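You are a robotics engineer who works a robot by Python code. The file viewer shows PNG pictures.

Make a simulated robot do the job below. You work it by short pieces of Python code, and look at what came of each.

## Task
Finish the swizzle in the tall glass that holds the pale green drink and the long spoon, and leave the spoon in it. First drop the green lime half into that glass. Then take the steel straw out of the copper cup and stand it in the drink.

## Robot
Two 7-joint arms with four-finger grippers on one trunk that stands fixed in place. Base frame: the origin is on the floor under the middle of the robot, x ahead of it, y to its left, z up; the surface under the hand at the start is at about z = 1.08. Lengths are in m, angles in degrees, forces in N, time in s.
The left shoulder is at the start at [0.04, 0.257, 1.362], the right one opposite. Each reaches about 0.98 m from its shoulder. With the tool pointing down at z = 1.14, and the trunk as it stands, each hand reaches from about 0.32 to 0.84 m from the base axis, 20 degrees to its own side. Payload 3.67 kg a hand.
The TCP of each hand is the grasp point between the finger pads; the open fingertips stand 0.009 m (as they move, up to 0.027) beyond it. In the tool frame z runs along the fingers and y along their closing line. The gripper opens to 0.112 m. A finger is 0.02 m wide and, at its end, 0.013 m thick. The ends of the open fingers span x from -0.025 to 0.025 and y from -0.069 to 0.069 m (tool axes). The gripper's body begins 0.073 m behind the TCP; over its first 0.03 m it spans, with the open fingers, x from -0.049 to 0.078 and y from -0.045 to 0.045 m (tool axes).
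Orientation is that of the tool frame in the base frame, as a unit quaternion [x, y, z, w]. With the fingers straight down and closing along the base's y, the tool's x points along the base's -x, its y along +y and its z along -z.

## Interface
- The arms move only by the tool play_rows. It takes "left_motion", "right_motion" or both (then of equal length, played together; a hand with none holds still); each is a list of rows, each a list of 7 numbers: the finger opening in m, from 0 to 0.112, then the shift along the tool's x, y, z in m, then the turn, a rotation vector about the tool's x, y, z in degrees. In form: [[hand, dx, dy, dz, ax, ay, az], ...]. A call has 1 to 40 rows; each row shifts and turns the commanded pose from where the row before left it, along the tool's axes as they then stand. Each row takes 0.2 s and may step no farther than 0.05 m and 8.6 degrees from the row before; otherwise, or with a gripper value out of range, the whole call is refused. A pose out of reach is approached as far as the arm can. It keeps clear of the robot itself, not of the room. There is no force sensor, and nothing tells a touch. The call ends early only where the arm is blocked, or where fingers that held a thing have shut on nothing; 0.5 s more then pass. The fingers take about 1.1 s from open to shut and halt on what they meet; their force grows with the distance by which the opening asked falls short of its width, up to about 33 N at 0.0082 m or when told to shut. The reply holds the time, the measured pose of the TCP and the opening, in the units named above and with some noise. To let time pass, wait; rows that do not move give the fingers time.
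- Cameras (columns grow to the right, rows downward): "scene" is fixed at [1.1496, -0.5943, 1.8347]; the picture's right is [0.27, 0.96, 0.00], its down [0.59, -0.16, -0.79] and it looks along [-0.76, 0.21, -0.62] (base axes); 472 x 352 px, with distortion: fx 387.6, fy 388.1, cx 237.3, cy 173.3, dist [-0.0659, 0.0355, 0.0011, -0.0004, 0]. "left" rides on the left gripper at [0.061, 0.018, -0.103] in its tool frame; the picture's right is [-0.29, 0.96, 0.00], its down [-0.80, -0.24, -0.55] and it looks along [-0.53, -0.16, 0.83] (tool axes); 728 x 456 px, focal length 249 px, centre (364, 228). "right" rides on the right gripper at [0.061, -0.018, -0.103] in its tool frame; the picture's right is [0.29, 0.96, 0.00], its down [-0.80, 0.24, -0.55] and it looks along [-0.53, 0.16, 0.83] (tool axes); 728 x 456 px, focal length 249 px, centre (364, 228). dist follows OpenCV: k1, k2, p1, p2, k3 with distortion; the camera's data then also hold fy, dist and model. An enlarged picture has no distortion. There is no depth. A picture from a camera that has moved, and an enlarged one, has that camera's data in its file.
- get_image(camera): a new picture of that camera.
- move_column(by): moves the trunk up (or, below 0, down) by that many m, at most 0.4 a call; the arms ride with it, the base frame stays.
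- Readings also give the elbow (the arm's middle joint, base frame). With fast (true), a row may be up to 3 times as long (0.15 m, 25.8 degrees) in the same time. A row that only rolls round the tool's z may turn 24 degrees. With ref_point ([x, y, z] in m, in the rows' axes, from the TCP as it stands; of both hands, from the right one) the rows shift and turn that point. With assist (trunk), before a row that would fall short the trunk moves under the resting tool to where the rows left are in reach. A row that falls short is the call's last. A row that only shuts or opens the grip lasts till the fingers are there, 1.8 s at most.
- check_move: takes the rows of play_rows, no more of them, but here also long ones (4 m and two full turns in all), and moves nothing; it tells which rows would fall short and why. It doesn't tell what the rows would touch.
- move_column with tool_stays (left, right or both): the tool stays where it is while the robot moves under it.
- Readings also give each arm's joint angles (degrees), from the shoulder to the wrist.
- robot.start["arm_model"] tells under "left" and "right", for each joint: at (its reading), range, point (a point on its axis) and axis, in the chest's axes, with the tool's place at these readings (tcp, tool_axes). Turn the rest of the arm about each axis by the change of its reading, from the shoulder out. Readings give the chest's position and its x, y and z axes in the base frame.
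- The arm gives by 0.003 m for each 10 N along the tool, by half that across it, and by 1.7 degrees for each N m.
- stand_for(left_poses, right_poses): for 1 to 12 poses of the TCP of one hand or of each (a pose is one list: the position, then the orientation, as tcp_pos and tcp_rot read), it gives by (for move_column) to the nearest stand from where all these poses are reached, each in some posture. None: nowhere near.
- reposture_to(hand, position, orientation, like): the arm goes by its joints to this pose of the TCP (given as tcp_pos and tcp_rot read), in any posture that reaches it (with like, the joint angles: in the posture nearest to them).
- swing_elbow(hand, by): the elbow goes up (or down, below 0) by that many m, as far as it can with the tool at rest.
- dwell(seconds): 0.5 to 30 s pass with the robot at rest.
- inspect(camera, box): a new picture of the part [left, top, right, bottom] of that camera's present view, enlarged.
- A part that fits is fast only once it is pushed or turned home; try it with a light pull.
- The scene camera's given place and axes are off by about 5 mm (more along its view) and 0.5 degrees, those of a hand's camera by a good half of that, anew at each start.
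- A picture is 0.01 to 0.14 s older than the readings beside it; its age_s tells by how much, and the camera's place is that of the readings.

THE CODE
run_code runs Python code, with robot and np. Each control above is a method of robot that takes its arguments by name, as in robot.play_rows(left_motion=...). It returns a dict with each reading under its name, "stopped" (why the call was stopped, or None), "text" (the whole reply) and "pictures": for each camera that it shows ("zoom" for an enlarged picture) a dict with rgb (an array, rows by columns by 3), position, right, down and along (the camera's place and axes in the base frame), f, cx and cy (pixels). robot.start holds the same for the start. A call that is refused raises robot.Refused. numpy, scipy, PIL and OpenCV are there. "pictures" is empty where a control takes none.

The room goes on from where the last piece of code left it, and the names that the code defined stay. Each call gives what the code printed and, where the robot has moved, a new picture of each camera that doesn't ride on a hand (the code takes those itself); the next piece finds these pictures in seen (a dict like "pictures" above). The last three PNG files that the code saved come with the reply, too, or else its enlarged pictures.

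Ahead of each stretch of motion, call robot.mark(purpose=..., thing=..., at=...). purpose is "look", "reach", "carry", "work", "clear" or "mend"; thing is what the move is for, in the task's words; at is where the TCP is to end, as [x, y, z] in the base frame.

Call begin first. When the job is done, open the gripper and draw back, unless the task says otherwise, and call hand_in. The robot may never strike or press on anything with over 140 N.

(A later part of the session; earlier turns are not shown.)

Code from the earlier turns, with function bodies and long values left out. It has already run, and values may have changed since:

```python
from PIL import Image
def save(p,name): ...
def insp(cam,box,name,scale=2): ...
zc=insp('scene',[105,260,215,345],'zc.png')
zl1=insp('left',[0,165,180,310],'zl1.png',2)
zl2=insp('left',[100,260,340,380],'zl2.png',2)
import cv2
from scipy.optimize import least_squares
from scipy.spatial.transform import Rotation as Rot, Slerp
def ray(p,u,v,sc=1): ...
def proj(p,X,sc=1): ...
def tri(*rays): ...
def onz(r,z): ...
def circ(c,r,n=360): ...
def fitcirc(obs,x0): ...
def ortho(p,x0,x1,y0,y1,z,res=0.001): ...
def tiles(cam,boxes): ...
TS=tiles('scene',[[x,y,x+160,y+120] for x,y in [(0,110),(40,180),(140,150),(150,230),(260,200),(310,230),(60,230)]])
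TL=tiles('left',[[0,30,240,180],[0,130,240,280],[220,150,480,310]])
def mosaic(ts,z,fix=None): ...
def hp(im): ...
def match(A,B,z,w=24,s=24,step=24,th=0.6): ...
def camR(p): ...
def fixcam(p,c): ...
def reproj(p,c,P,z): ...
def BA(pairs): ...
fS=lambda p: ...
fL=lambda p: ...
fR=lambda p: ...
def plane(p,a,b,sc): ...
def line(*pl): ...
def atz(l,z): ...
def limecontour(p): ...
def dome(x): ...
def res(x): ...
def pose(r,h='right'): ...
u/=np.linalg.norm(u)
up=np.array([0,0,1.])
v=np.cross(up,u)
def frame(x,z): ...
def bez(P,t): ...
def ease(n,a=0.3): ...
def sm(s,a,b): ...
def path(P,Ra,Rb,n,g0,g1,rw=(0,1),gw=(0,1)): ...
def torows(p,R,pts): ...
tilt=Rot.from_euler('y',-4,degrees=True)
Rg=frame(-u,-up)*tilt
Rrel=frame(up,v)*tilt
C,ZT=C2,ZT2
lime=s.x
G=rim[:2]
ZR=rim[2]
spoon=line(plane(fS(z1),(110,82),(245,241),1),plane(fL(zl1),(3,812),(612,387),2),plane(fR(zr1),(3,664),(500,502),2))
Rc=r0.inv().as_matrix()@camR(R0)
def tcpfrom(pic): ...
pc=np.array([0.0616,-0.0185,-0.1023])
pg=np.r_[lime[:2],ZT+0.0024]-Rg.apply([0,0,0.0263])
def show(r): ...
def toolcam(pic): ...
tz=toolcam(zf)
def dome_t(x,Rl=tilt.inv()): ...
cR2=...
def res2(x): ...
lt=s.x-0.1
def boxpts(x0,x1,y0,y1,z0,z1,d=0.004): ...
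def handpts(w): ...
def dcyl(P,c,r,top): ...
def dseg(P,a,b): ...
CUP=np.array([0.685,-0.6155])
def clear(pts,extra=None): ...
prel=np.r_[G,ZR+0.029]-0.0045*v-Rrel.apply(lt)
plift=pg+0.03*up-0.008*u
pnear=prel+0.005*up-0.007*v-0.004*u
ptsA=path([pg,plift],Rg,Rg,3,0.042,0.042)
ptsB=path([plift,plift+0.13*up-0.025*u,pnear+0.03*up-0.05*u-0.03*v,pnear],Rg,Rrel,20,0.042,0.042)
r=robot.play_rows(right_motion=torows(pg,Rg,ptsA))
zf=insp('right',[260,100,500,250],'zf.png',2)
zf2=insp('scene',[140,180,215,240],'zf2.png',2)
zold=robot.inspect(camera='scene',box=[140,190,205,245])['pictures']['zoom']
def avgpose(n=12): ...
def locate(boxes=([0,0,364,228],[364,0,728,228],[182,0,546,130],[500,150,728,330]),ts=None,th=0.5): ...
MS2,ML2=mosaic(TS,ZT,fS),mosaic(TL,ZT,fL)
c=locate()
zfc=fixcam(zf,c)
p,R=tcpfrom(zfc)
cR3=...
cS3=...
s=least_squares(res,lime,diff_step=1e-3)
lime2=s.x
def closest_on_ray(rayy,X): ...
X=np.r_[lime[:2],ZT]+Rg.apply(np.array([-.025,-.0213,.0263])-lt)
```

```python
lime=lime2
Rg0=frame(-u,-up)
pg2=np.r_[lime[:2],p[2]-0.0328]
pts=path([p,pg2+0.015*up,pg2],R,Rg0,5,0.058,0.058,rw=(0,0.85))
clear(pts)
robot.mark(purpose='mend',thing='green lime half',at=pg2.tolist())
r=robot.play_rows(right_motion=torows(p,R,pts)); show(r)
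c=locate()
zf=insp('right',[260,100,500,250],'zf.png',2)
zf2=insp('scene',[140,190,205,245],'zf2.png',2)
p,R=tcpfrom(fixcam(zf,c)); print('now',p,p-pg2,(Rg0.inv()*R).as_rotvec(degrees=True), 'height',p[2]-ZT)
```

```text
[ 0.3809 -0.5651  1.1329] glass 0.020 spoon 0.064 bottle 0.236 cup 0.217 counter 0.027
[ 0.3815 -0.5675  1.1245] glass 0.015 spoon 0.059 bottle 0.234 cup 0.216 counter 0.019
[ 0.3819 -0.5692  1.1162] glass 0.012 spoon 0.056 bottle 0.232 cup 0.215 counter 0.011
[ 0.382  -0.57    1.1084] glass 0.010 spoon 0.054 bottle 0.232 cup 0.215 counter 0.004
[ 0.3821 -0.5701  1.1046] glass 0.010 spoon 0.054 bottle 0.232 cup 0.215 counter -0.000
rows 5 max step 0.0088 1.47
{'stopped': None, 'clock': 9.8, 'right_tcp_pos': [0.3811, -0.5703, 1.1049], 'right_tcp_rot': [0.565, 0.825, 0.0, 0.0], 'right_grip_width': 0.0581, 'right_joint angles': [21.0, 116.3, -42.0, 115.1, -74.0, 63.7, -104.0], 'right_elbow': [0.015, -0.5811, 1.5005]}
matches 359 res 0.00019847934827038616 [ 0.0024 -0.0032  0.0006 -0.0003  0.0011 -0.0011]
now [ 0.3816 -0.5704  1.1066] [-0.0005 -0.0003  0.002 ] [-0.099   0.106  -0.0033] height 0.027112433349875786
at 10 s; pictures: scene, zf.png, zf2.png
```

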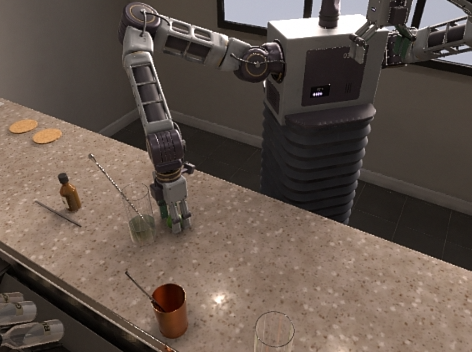

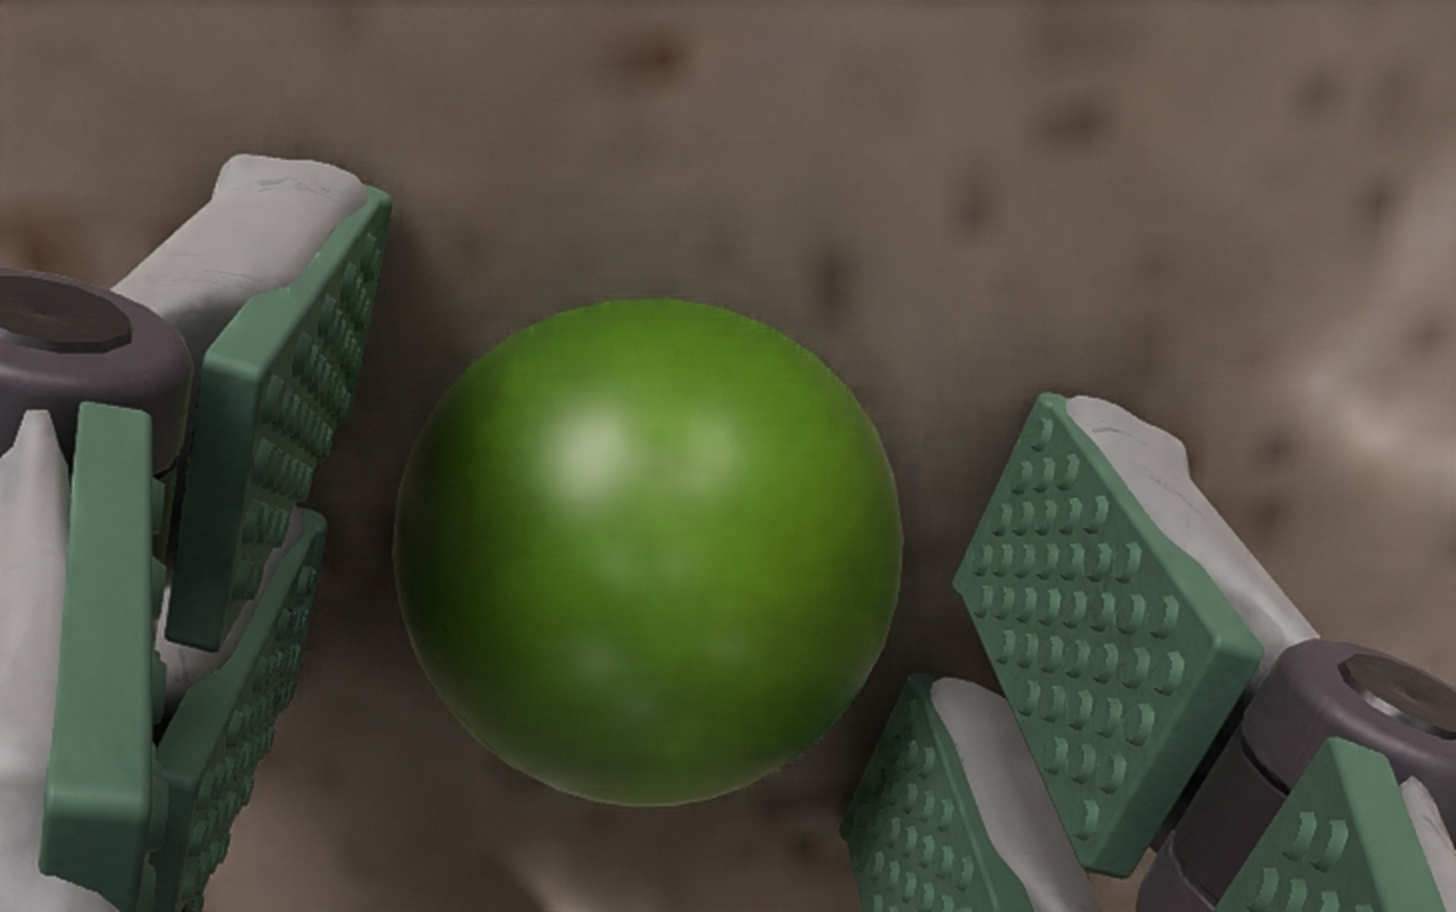

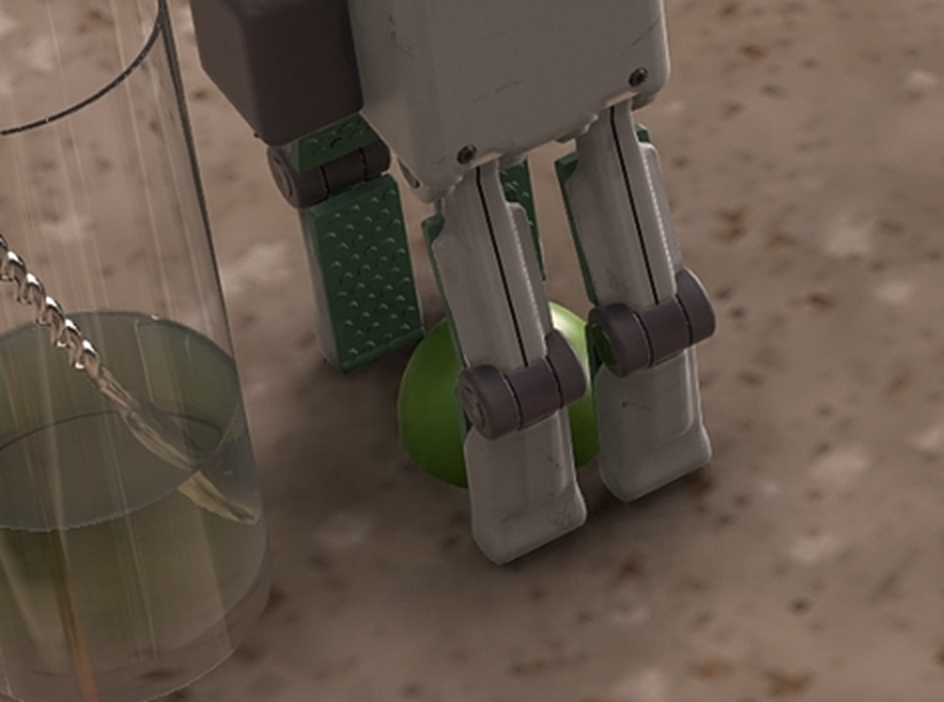

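```python
GW=0.038
r=robot.play_rows(right_motion=[[0.052,0,0,0.0015,0,0,0],[GW,0,0,0,0,0,0]]); show(r)
c=locate()
zf=insp('right',[260,100,500,250],'zf.png',2)
zf2=insp('scene',[140,190,205,245],'zf2.png',2)
p,R=tcpfrom(fixcam(zf,c)); print('now',p,p-pg2,(Rg0.inv()*R).as_rotvec(degrees=True), 'height',p[2]-ZT)
zgrip=zf
```

```text
{'stopped': None, 'clock': 10.7, 'right_tcp_pos': [0.3813, -0.5687, 1.1082], 'right_tcp_rot': [0.565, 0.825, 0.0, 0.0], 'right_grip_width': 0.0434, 'right_joint angles': [21.0, 116.2, -41.9, 114.9, -73.9, 63.8, -104.0], 'right_elbow': [0.015, -0.5811, 1.5005]}
matches 402 res 0.00016629099024473293 [ 0.0014 -0.0021 -0.0014  0.      0.0007 -0.0009]
now [ 0.3822 -0.5699  1.108 ] [0.0001 0.0002 0.0034] [-0.113   0.0638  0.0023] height 0.028494985948483542
at 11 s; pictures: scene, zf.png, zf2.png
```

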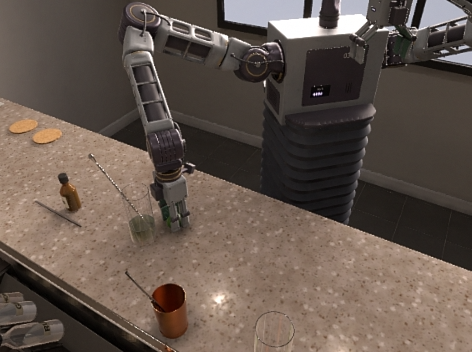

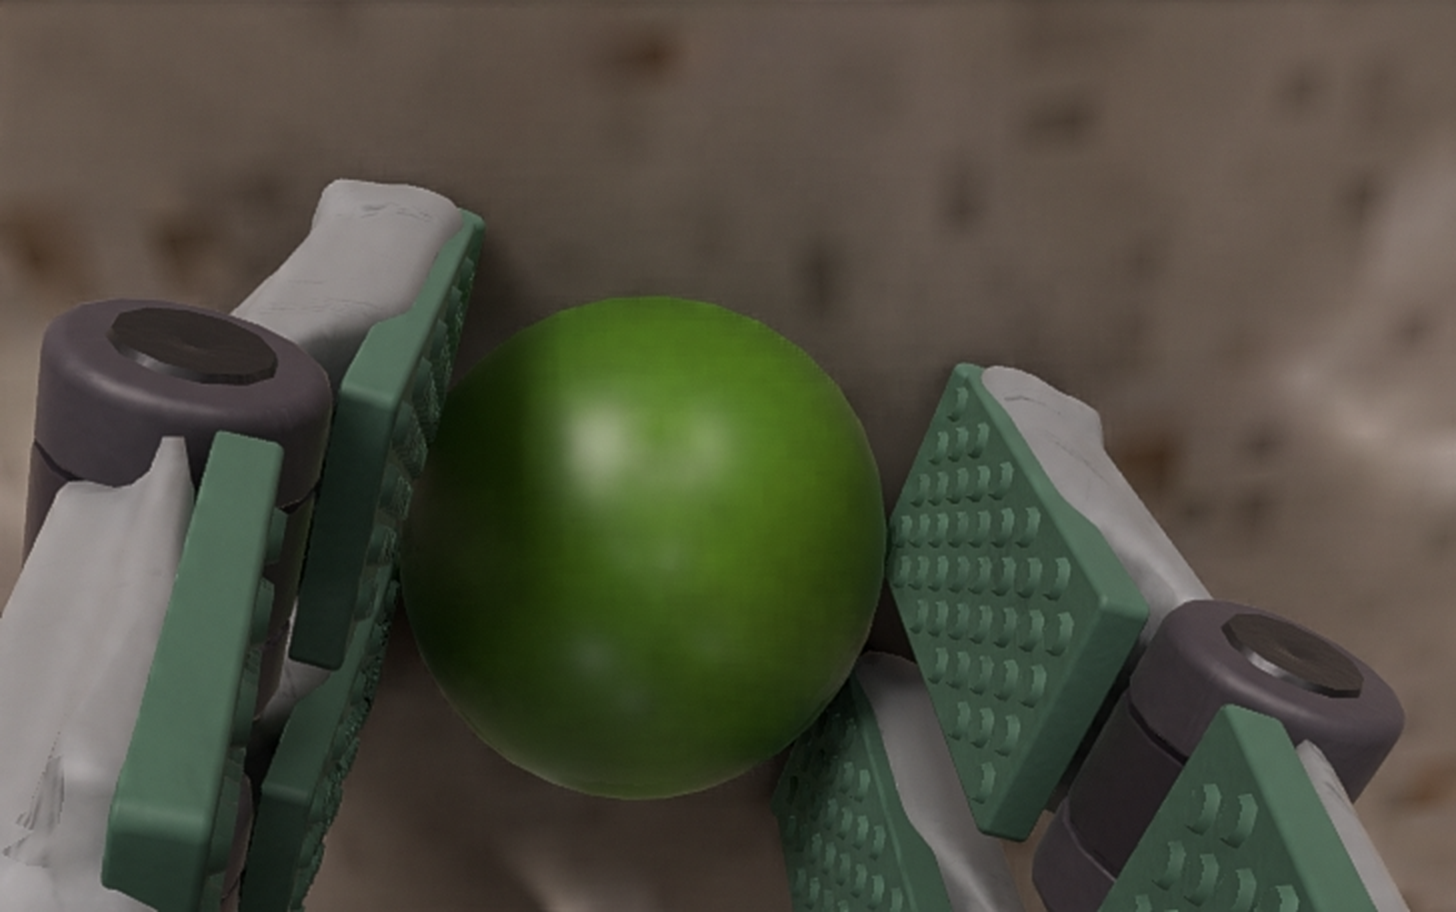

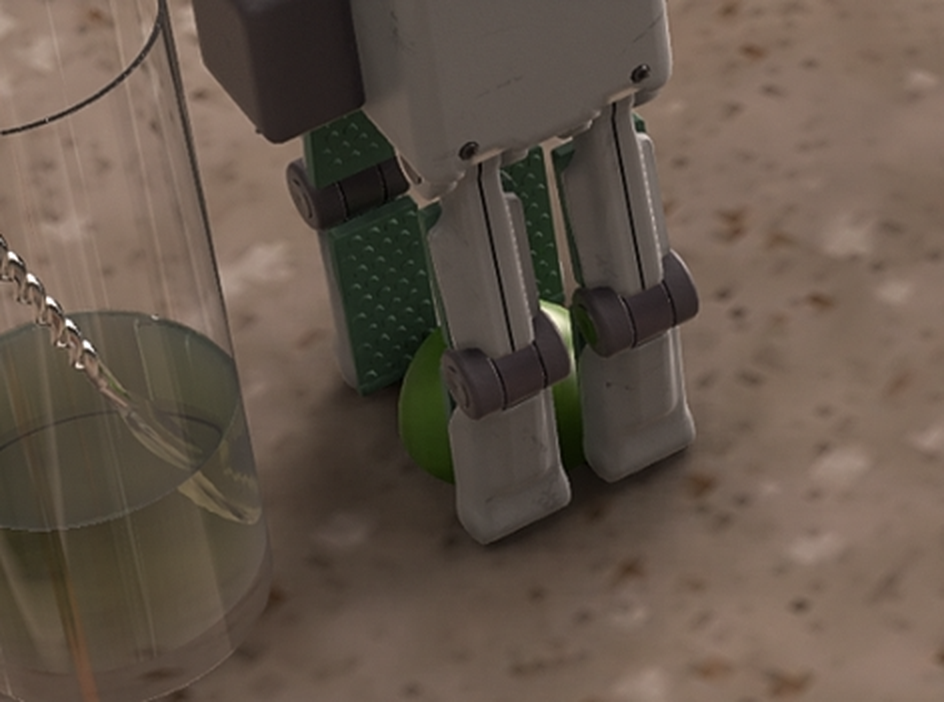

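```python
robot.mark(purpose='carry',thing='green lime half',at=prel.tolist())
r=robot.play_rows(right_motion=[[GW,0,0,-0.005,0,0,0],[GW,0,0,-0.008,0,0,0]]); show(r)
def edge(z):
    im=z['rgb'].astype(float); g=(im[...,1]-im[...,0])[:,310:335].mean(1)
    idx=np.where(g>0)[0]; a,b=idx.min(),idx.max()
    return round(a-g[a]/(g[a]-g[a-1]),2),round(b+g[b]/(g[b]-g[b+1]),2)
print('grip',edge(zgrip))
import time
for i in range(3):
    zf=insp('right',[260,100,500,250],'zf.png',2); print(edge(zf)); time.sleep(0.4)
zf2=insp('scene',[140,190,205,245],'zf2.png',2)
c=locate()
p,R=tcpfrom(fixcam(zf,c)); print('now',p,p-pg2,(Rg0.inv()*R).as_rotvec(degrees=True), 'height',p[2]-ZT)
```

```text
{'stopped': None, 'clock': 12.2, 'right_tcp_pos': [0.3822, -0.5703, 1.1143], 'right_tcp_rot': [0.565, 0.825, 0.001, -0.001], 'right_grip_width': 0.0434, 'right_joint angles': [21.6, 116.9, -41.6, 115.0, -73.1, 64.6, -104.4], 'right_elbow': [0.0108, -0.5806, 1.4982]}
grip (np.float64(146.76), np.float64(398.94))
(np.float64(146.69), np.float64(398.28))
(np.float64(146.68), np.float64(398.32))
(np.float64(146.66), np.float64(398.33))
matches 468 res 0.00014381370683874684 [ 0.0016 -0.0024  0.0004  0.0013 -0.001  -0.0014]
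now [ 0.3824 -0.5712  1.1154] [ 0.0003 -0.0011  0.0108] [-0.0496  0.0759  0.0121] height 0.03593185465547699
at 12 s; pictures: scene, zf.png, zf2.png
```

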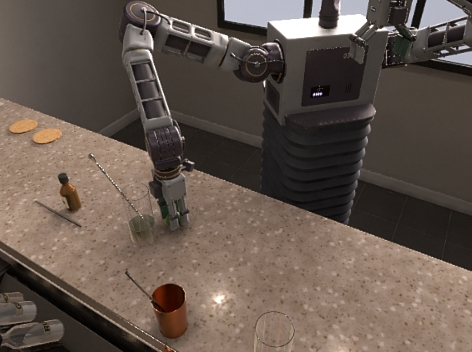

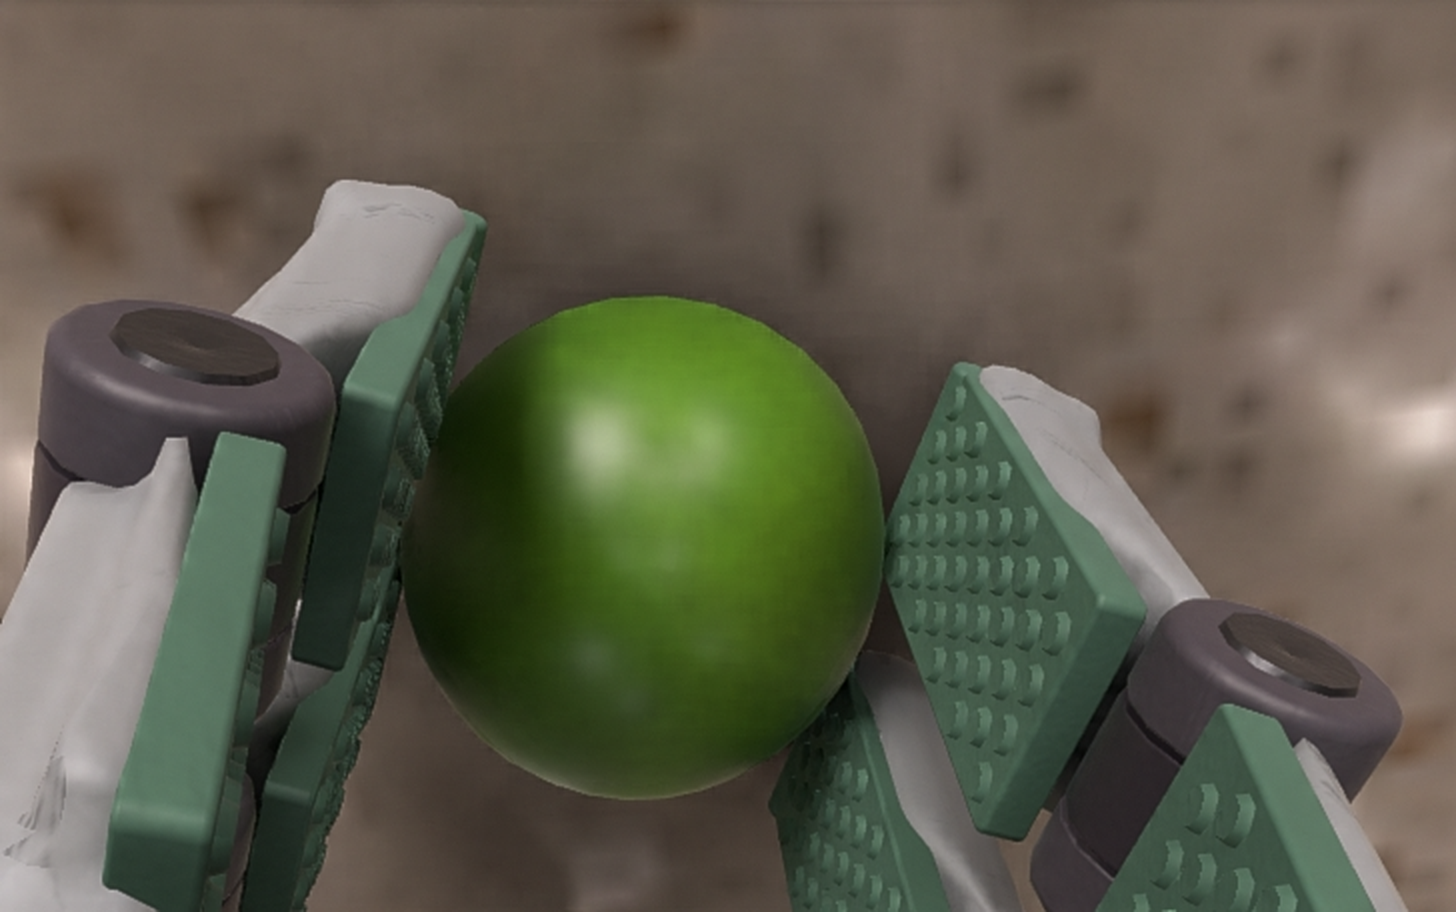

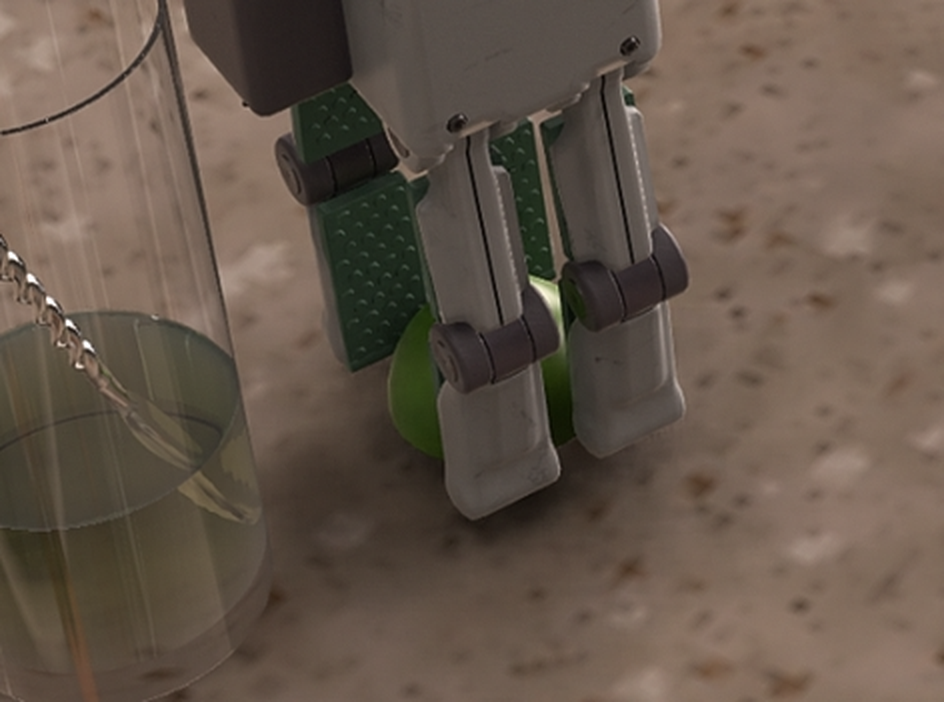

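```python
lt=np.array([0,0,0.0287]); I3=Rot.identity()
Rrel=frame(up,v+np.tan(np.radians(2))*u)
prel=np.r_[G,ZR+0.029]-0.0045*v-Rrel.apply(lt)
pnear=prel+0.004*up-0.006*v-0.003*u
ptsB=path([p,p+0.16*up-0.03*u,pnear+0.03*up-0.05*u-0.03*v,pnear],Rg0,Rrel,20,GW,GW)
clear([(a,b,0.043) for a,b,_ in ptsB]+[(prel,Rrel,0.043),(prel,Rrel,0.056)],dome_t(lt,I3))
rows=torows(p,Rg0,ptsB)
ck=robot.check_move(right_motion=rows)['text']; print(ck)
if 'every row' in ck:
    robot.mark(purpose='carry',thing='green lime half',at=prel.tolist())
    r=robot.play_rows(right_motion=rows); show(r)
    R2=robot.get_image(camera='right')['pictures']['right']; Image.fromarray(R2['rgb']).resize((1456,912),Image.LANCZOS).save('r1.png')
    zf=insp('right',[260,100,500,250],'zf.png',2); print(edge(zf))
    zf2=insp('scene',[90,140,180,215],'zf2.png',2)
    print(tcpfrom(zf)[0]-pnear)
```

```text
[ 0.382  -0.5704  1.1206] glass 0.008 spoon 0.053 bottle 0.230 cup 0.217 counter 0.012
[ 0.3811 -0.5686  1.1326] glass 0.007 spoon 0.052 bottle 0.228 cup 0.221 counter 0.023
[ 0.3794 -0.5668  1.1498] glass 0.005 spoon 0.054 bottle 0.226 cup 0.225 counter 0.039
[ 0.377  -0.5658  1.1699] glass 0.004 spoon 0.057 bottle 0.223 cup 0.229 counter 0.056
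[ 0.3739 -0.5665  1.1907] glass 0.018 spoon 0.060 bottle 0.219 cup 0.235 counter 0.073
[ 0.3704 -0.5692  1.2103] glass 0.020 spoon 0.065 bottle 0.211 cup 0.240 counter 0.090
[ 0.3669 -0.5736  1.2272] glass 0.018 spoon 0.067 bottle 0.203 cup 0.244 counter 0.105
[ 0.3634 -0.5796  1.2415] glass 0.019 spoon 0.067 bottle 0.194 cup 0.249 counter 0.117
[ 0.3603 -0.5868  1.2533] glass 0.017 spoon 0.064 bottle 0.184 cup 0.254 counter 0.128
[ 0.3577 -0.5951  1.2626] glass 0.014 spoon 0.061 bottle 0.173 cup 0.258 counter 0.137
[ 0.3558 -0.6041  1.2697] glass 0.014 spoon 0.058 bottle 0.163 cup 0.262 counter 0.145
[ 0.3548 -0.6136  1.2747] glass 0.016 spoon 0.055 bottle 0.149 cup 0.266 counter 0.151
[ 0.3547 -0.6233  1.2776] glass 0.017 spoon 0.047 bottle 0.133 cup 0.268 counter 0.156
[ 0.3559 -0.6331  1.2787] glass 0.018 spoon 0.040 bottle 0.113 cup 0.269 counter 0.159
[ 0.3585 -0.6425  1.278 ] glass 0.016 spoon 0.032 bottle 0.094 cup 0.268 counter 0.162
[ 0.3623 -0.6509  1.2759] glass 0.014 spoon 0.024 bottle 0.077 cup 0.266 counter 0.158
[ 0.3667 -0.6576  1.2731] glass 0.013 spoon 0.017 bottle 0.065 cup 0.263 counter 0.150
[ 0.371  -0.6625  1.2703] glass 0.009 spoon 0.013 bottle 0.059 cup 0.260 counter 0.144
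[ 0.3743 -0.6654  1.2682] glass 0.008 spoon 0.011 bottle 0.057 cup 0.257 counter 0.140
[ 0.3758 -0.6666  1.2672] glass 0.008 spoon 0.010 bottle 0.056 cup 0.256 counter 0.138
[ 0.3824 -0.6672  1.2632] glass 0.004 spoon 0.004 bottle 0.052 cup 0.249 counter 0.134
[ 0.3824 -0.6672  1.2632] glass 0.004 spoon 0.005 bottle 0.052 cup 0.249 counter 0.134
rows 20 max step 0.0211 7.65
every row is in reach
{'stopped': None, 'clock': 17.1, 'right_tcp_pos': [0.3748, -0.6652, 1.2669], 'right_tcp_rot': [0.698, 0.118, 0.697, -0.118], 'right_grip_width': 0.0434, 'right_joint angles': [81.7, 131.6, -99.9, 106.5, 17.1, 47.4, -113.5], 'right_elbow': [-0.1705, -0.5418, 1.3896]}
(np.float64(58.35), np.float64(393.88))
[-0.0009  0.0003  0.0007]
at 17 s; pictures: scene, r1.png, zf.png, zf2.png
```

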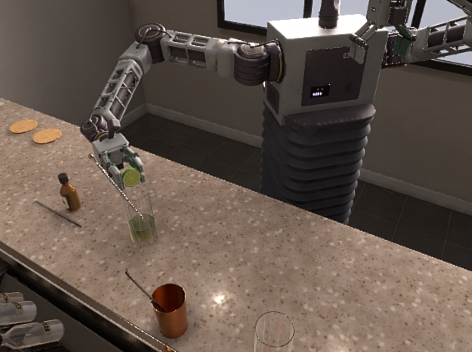

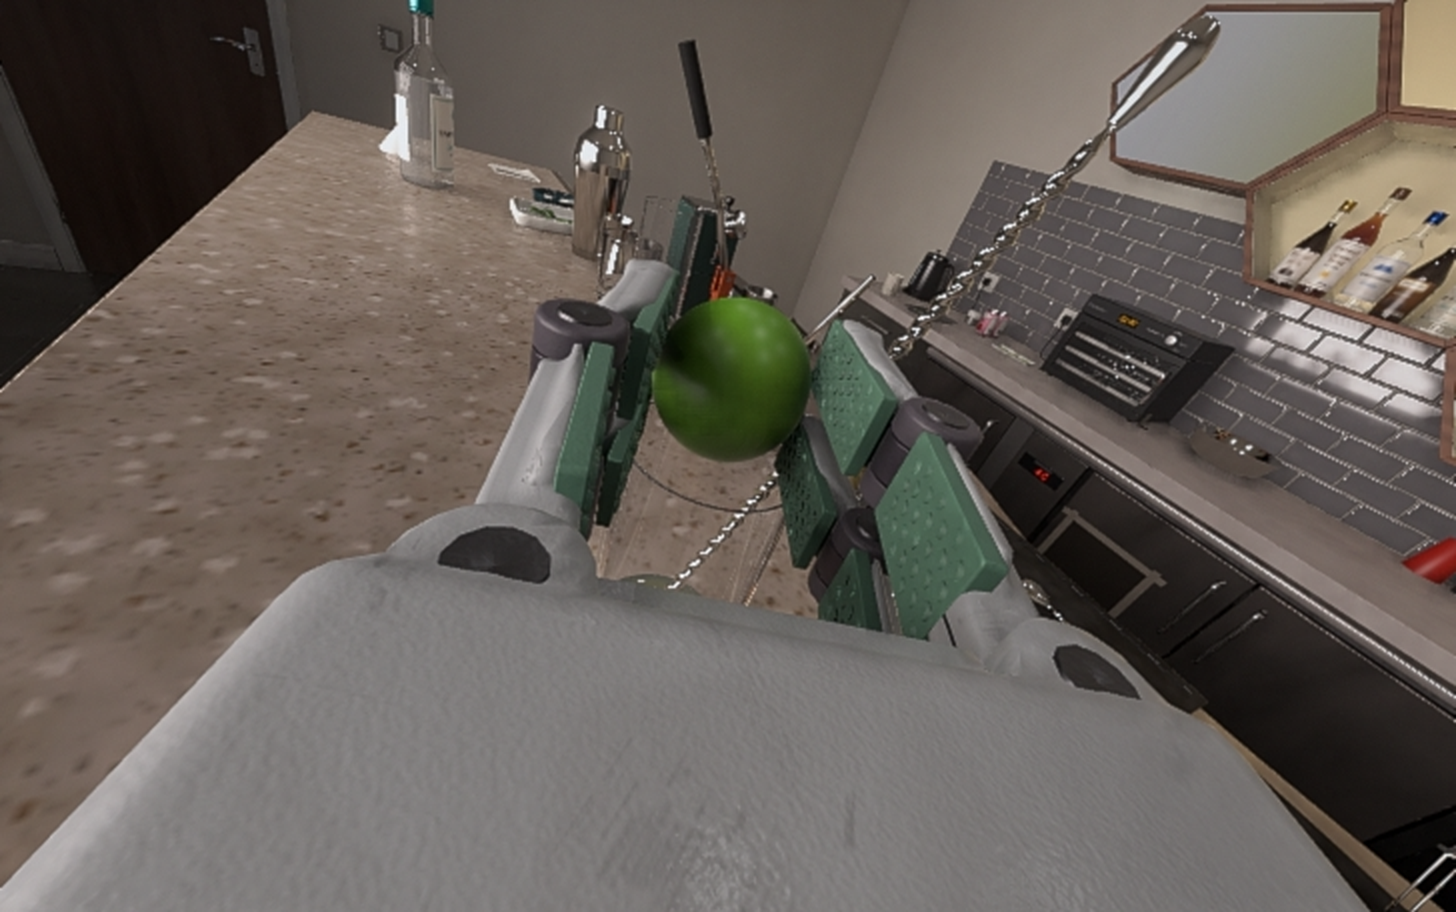

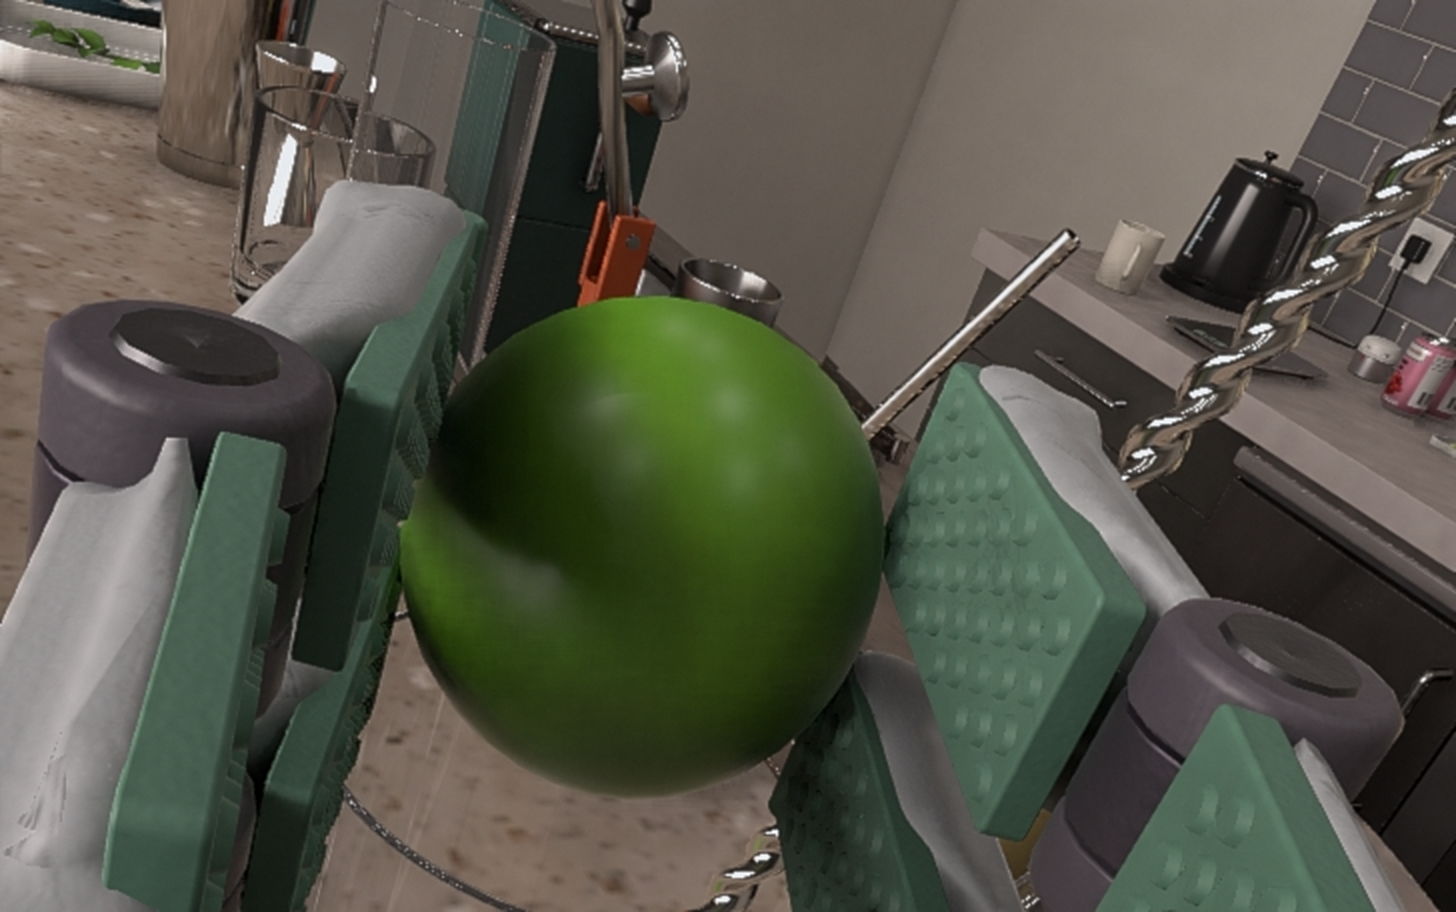

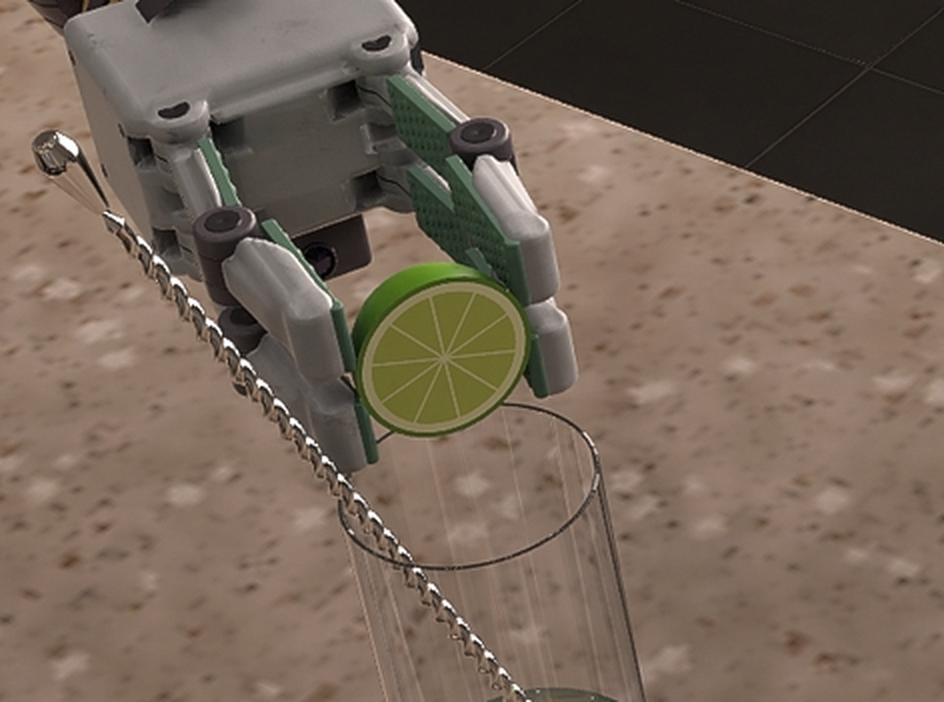

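```python
rim_s2=[(530,406),(570,422),(597,460),(585,502),(530,549),(450,568),(395,560),(355,540),(339,505)]
print('rim now',[round(np.hypot(*(onz(ray(fS(zf2),a,b,2),ZR)[:2]-G)),4) for a,b in rim_s2])
zrim=insp('right',[300,210,420,300],'zrim.png',2)
c=locate(boxes=([0,150,280,330],[60,80,320,240]))
zfc=fixcam(zf,c); p,R=tcpfrom(zfc); print('now',p,p-pnear,(Rrel.inv()*R).as_rotvec(degrees=True))
def uvz(X): d=X-np.r_[G,ZR]; return (1000*np.array([d@u,d@v,d[2]])).round(1)
Lc=p+R.apply(lt); print('lime centre',uvz(Lc),'scene',uvz(closest_on_ray(ray(fS(zf2),445,358,2),Lc)))
print('rim by hand cam',[round(np.hypot(*(onz(ray(fR(zfc),a,b,2),ZR)[:2]-G)),4) for a,b in [(347,795),(400,848),(460,886),(515,909),(400,617)]])
print('spoon',uvz(atz(spoon,ZR)),uvz(atz(spoon,1.1)))
sp2=line(plane(fS(zf2),(112,220),(520,695),2),plane(fR(fixcam(R2,c)),(675,585),(1110,128),2),plane(fL(zl1),(3,812),(612,387),2)); print(uvz(atz(sp2,ZR)),uvz(atz(sp2,1.1)))
straw=line(plane(fS(zc),(201,103),(518,428),2),plane(fL(zl2),(197,653),(362,532),2),plane(fR(zfc),(1070,239),(870,428),2)); print('straw',straw)
print('straw top',tri(ray(fS(zc),201,103,2),ray(fL(zl2),197,651,2),ray(fR(zfc),1071,238,2)))
stop_=tri(ray(fS(zc),201,103,2),ray(fL(zl2),197,651,2),ray(fR(zfc),1071,238,2))[0]
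im=np.array(Image.open('zrim.png'))
q=fR(fixcam(zrim,c))
cv2.polylines(im,[proj(q,circ(np.r_[G,ZR],0.0319),2).astype(np.int32)],True,(255,0,0),1)
cv2.polylines(im,[proj(q,np.array([atz(spoon,1.1),atz(spoon,1.25)]),2).astype(np.int32)],False,(255,0,0),1)
Image.fromarray(im).save('zrim.png')
```

```text
rim now [np.float64(0.0323), np.float64(0.0322), np.float64(0.0321), np.float64(0.0316), np.float64(0.0322), np.float64(0.032), np.float64(0.0315), np.float64(0.0322), np.float64(0.0323)]
matches 3059 res 8.109969442532394e-05 [ 0.0015 -0.0005 -0.0012 -0.0007  0.0022 -0.0001]
now [ 0.3736 -0.6665  1.2661] [-0.0022  0.0001 -0.0011] [-0.0108 -0.0834  0.0295]
lime centre [ -3.9 -12.5  31.9] scene [ -4.3 -11.9  31.2]
rim by hand cam [np.float64(0.0323), np.float64(0.0327), np.float64(0.0328), np.float64(0.0326), np.float64(0.031)]
spoon [26.2 -1.1  0. ] [ -21.3   -1.1 -134.2]
[26.5 -1.1  0. ] [ -21.2   -0.9 -134.2]
straw (array([ 0.6847, -0.6521,  1.2   ]), array([-0.1668, -0.407 ,  0.8981]))
straw top (array([ 0.6723, -0.6808,  1.2629]), [0.0002, 0.0002, 0.0002])
at 17 s; pictures: zrim.png
```

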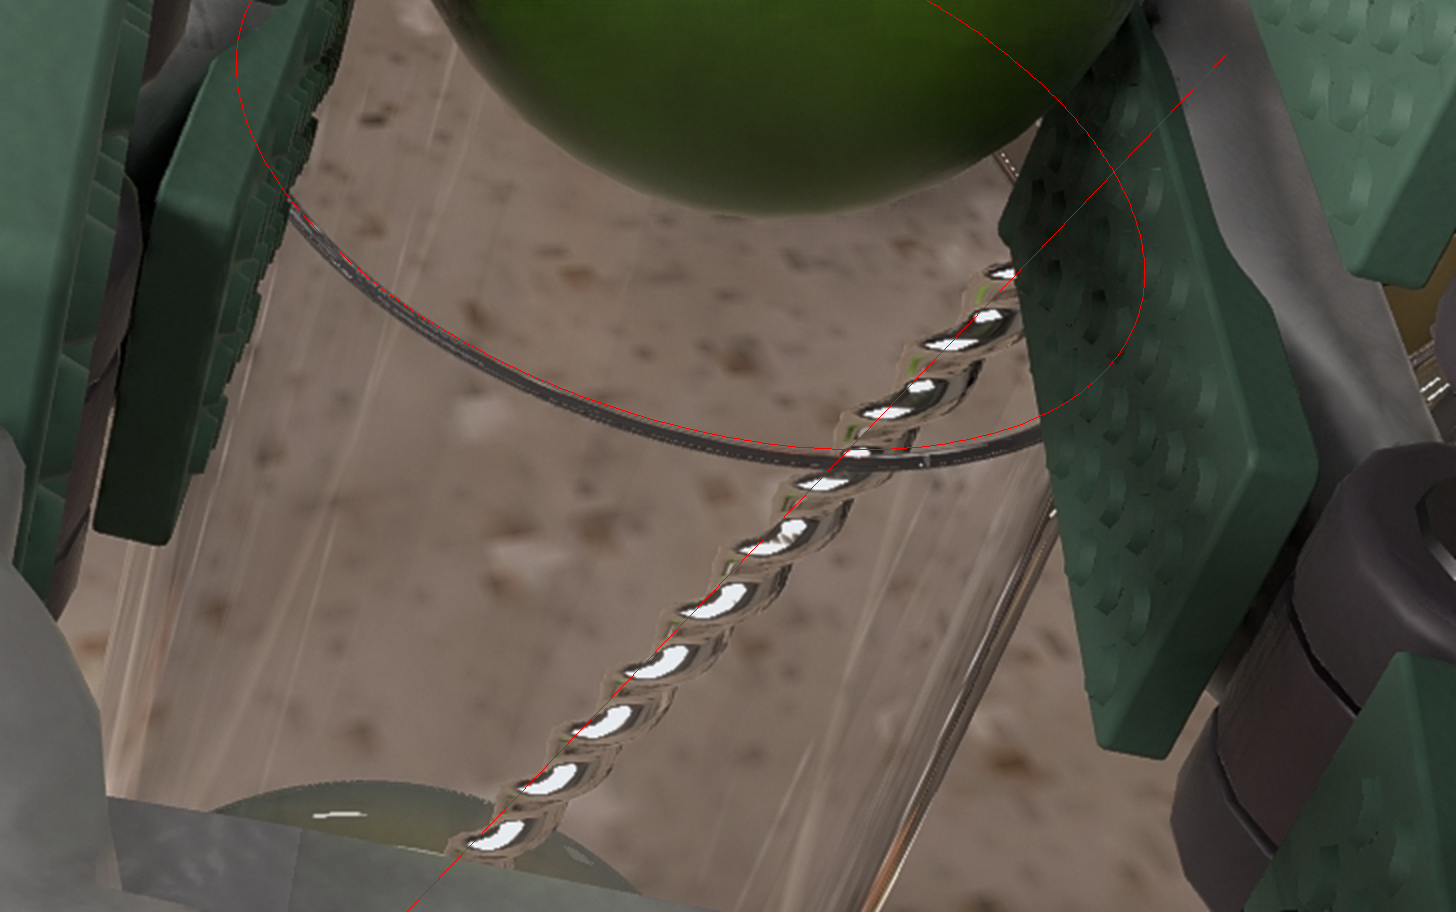

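```python
d=0.0046*u+0.0072*v-0.0032*up
robot.mark(purpose='carry',thing='green lime half',at=(p+d).tolist())
r=robot.play_rows(right_motion=torows(p,R,path([p,p+d],R,R,2,GW,GW))); show(r)
c=locate(boxes=([0,150,280,330],[60,80,320,240]))
zrim=insp('right',[290,140,460,300],'zrim.png',2)
zf2=insp('scene',[90,140,180,215],'zf2.png',2)
p,R=tcpfrom(fixcam(zrim,c)); Lc=p+R.apply(lt); print('lime centre',uvz(Lc),proj(fS(zf2),Lc,2))
```

```text
rows 2 max step 0.0046 0.0
{'stopped': None, 'clock': 17.9, 'right_tcp_pos': [0.3839, -0.6669, 1.2628], 'right_tcp_rot': [0.698, 0.118, 0.696, -0.119], 'right_grip_width': 0.043, 'right_joint angles': [82.2, 130.1, -100.4, 105.6, 17.3, 46.9, -113.9], 'right_elbow': [-0.1623, -0.5463, 1.3855]}
matches 3014 res 8.555365742646259e-05 [ 0.0024 -0.0012  0.     -0.0007  0.0005 -0.0004]
lime centre [ 0.9 -4.8 27.8] [[439.2974 390.2014]]
at 18 s; pictures: scene, zrim.png, zf2.png
```

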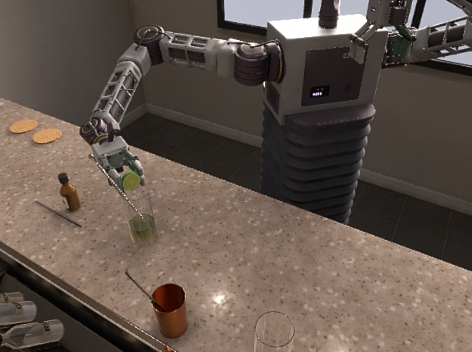

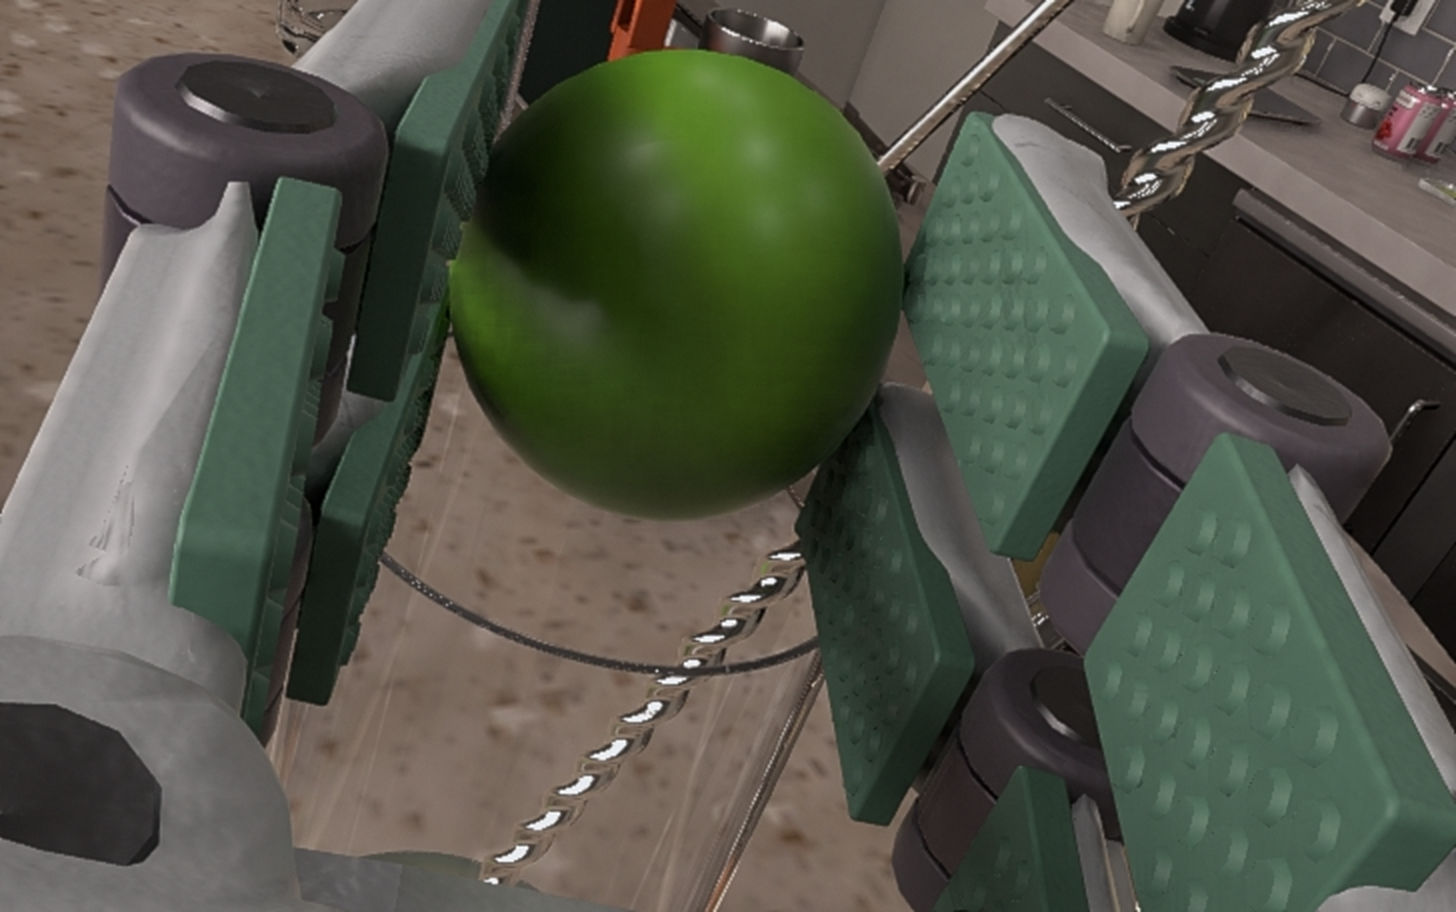

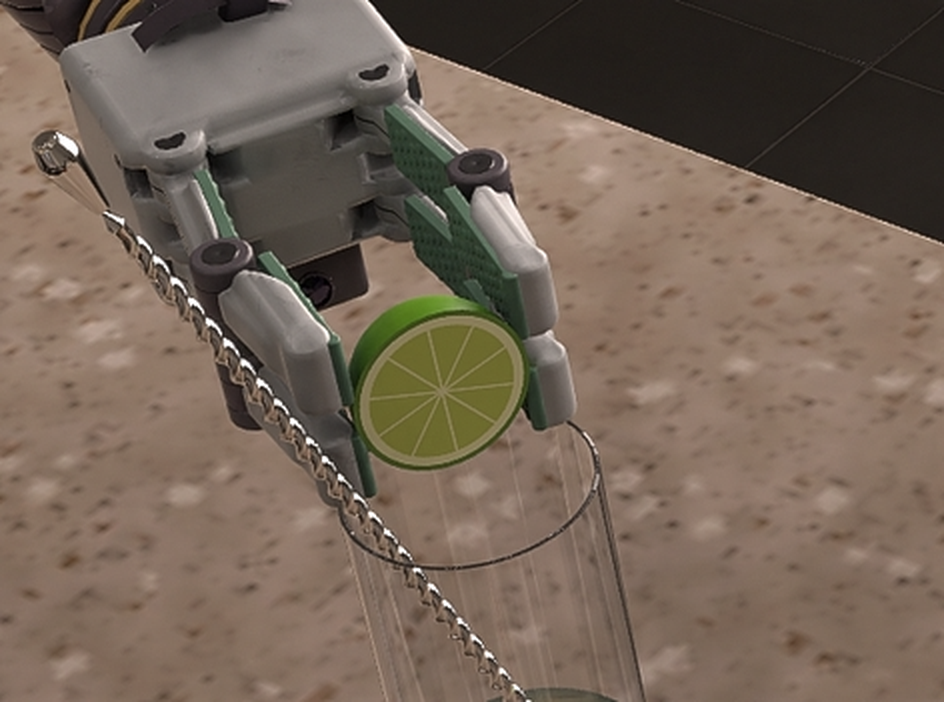

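```python
robot.mark(purpose='clear',thing='green lime half',at=p.tolist())
r=robot.play_rows(right_motion=[[0.062,0,0,0,0,0,0]]); show(r)
time.sleep(0.6)
zrim=insp('right',[290,140,460,300],'zrim.png',2)
zf2=insp('scene',[80,145,190,250],'zf2.png',2)
zg2=insp('scene',[115,200,170,250],'zg2.png',2)
zl3=insp('left',[0,165,180,310],'zl3.png',2)
```

```text
{'stopped': None, 'clock': 18.7, 'right_tcp_pos': [0.3826, -0.6658, 1.2636], 'right_tcp_rot': [0.698, 0.118, 0.696, -0.119], 'right_grip_width': 0.0622, 'right_joint angles': [82.1, 130.2, -100.3, 105.7, 17.3, 46.9, -113.8], 'right_elbow': [-0.1623, -0.5463, 1.3855]}
at 19 s; pictures: scene, zf2.png, zg2.png, zl3.png
```

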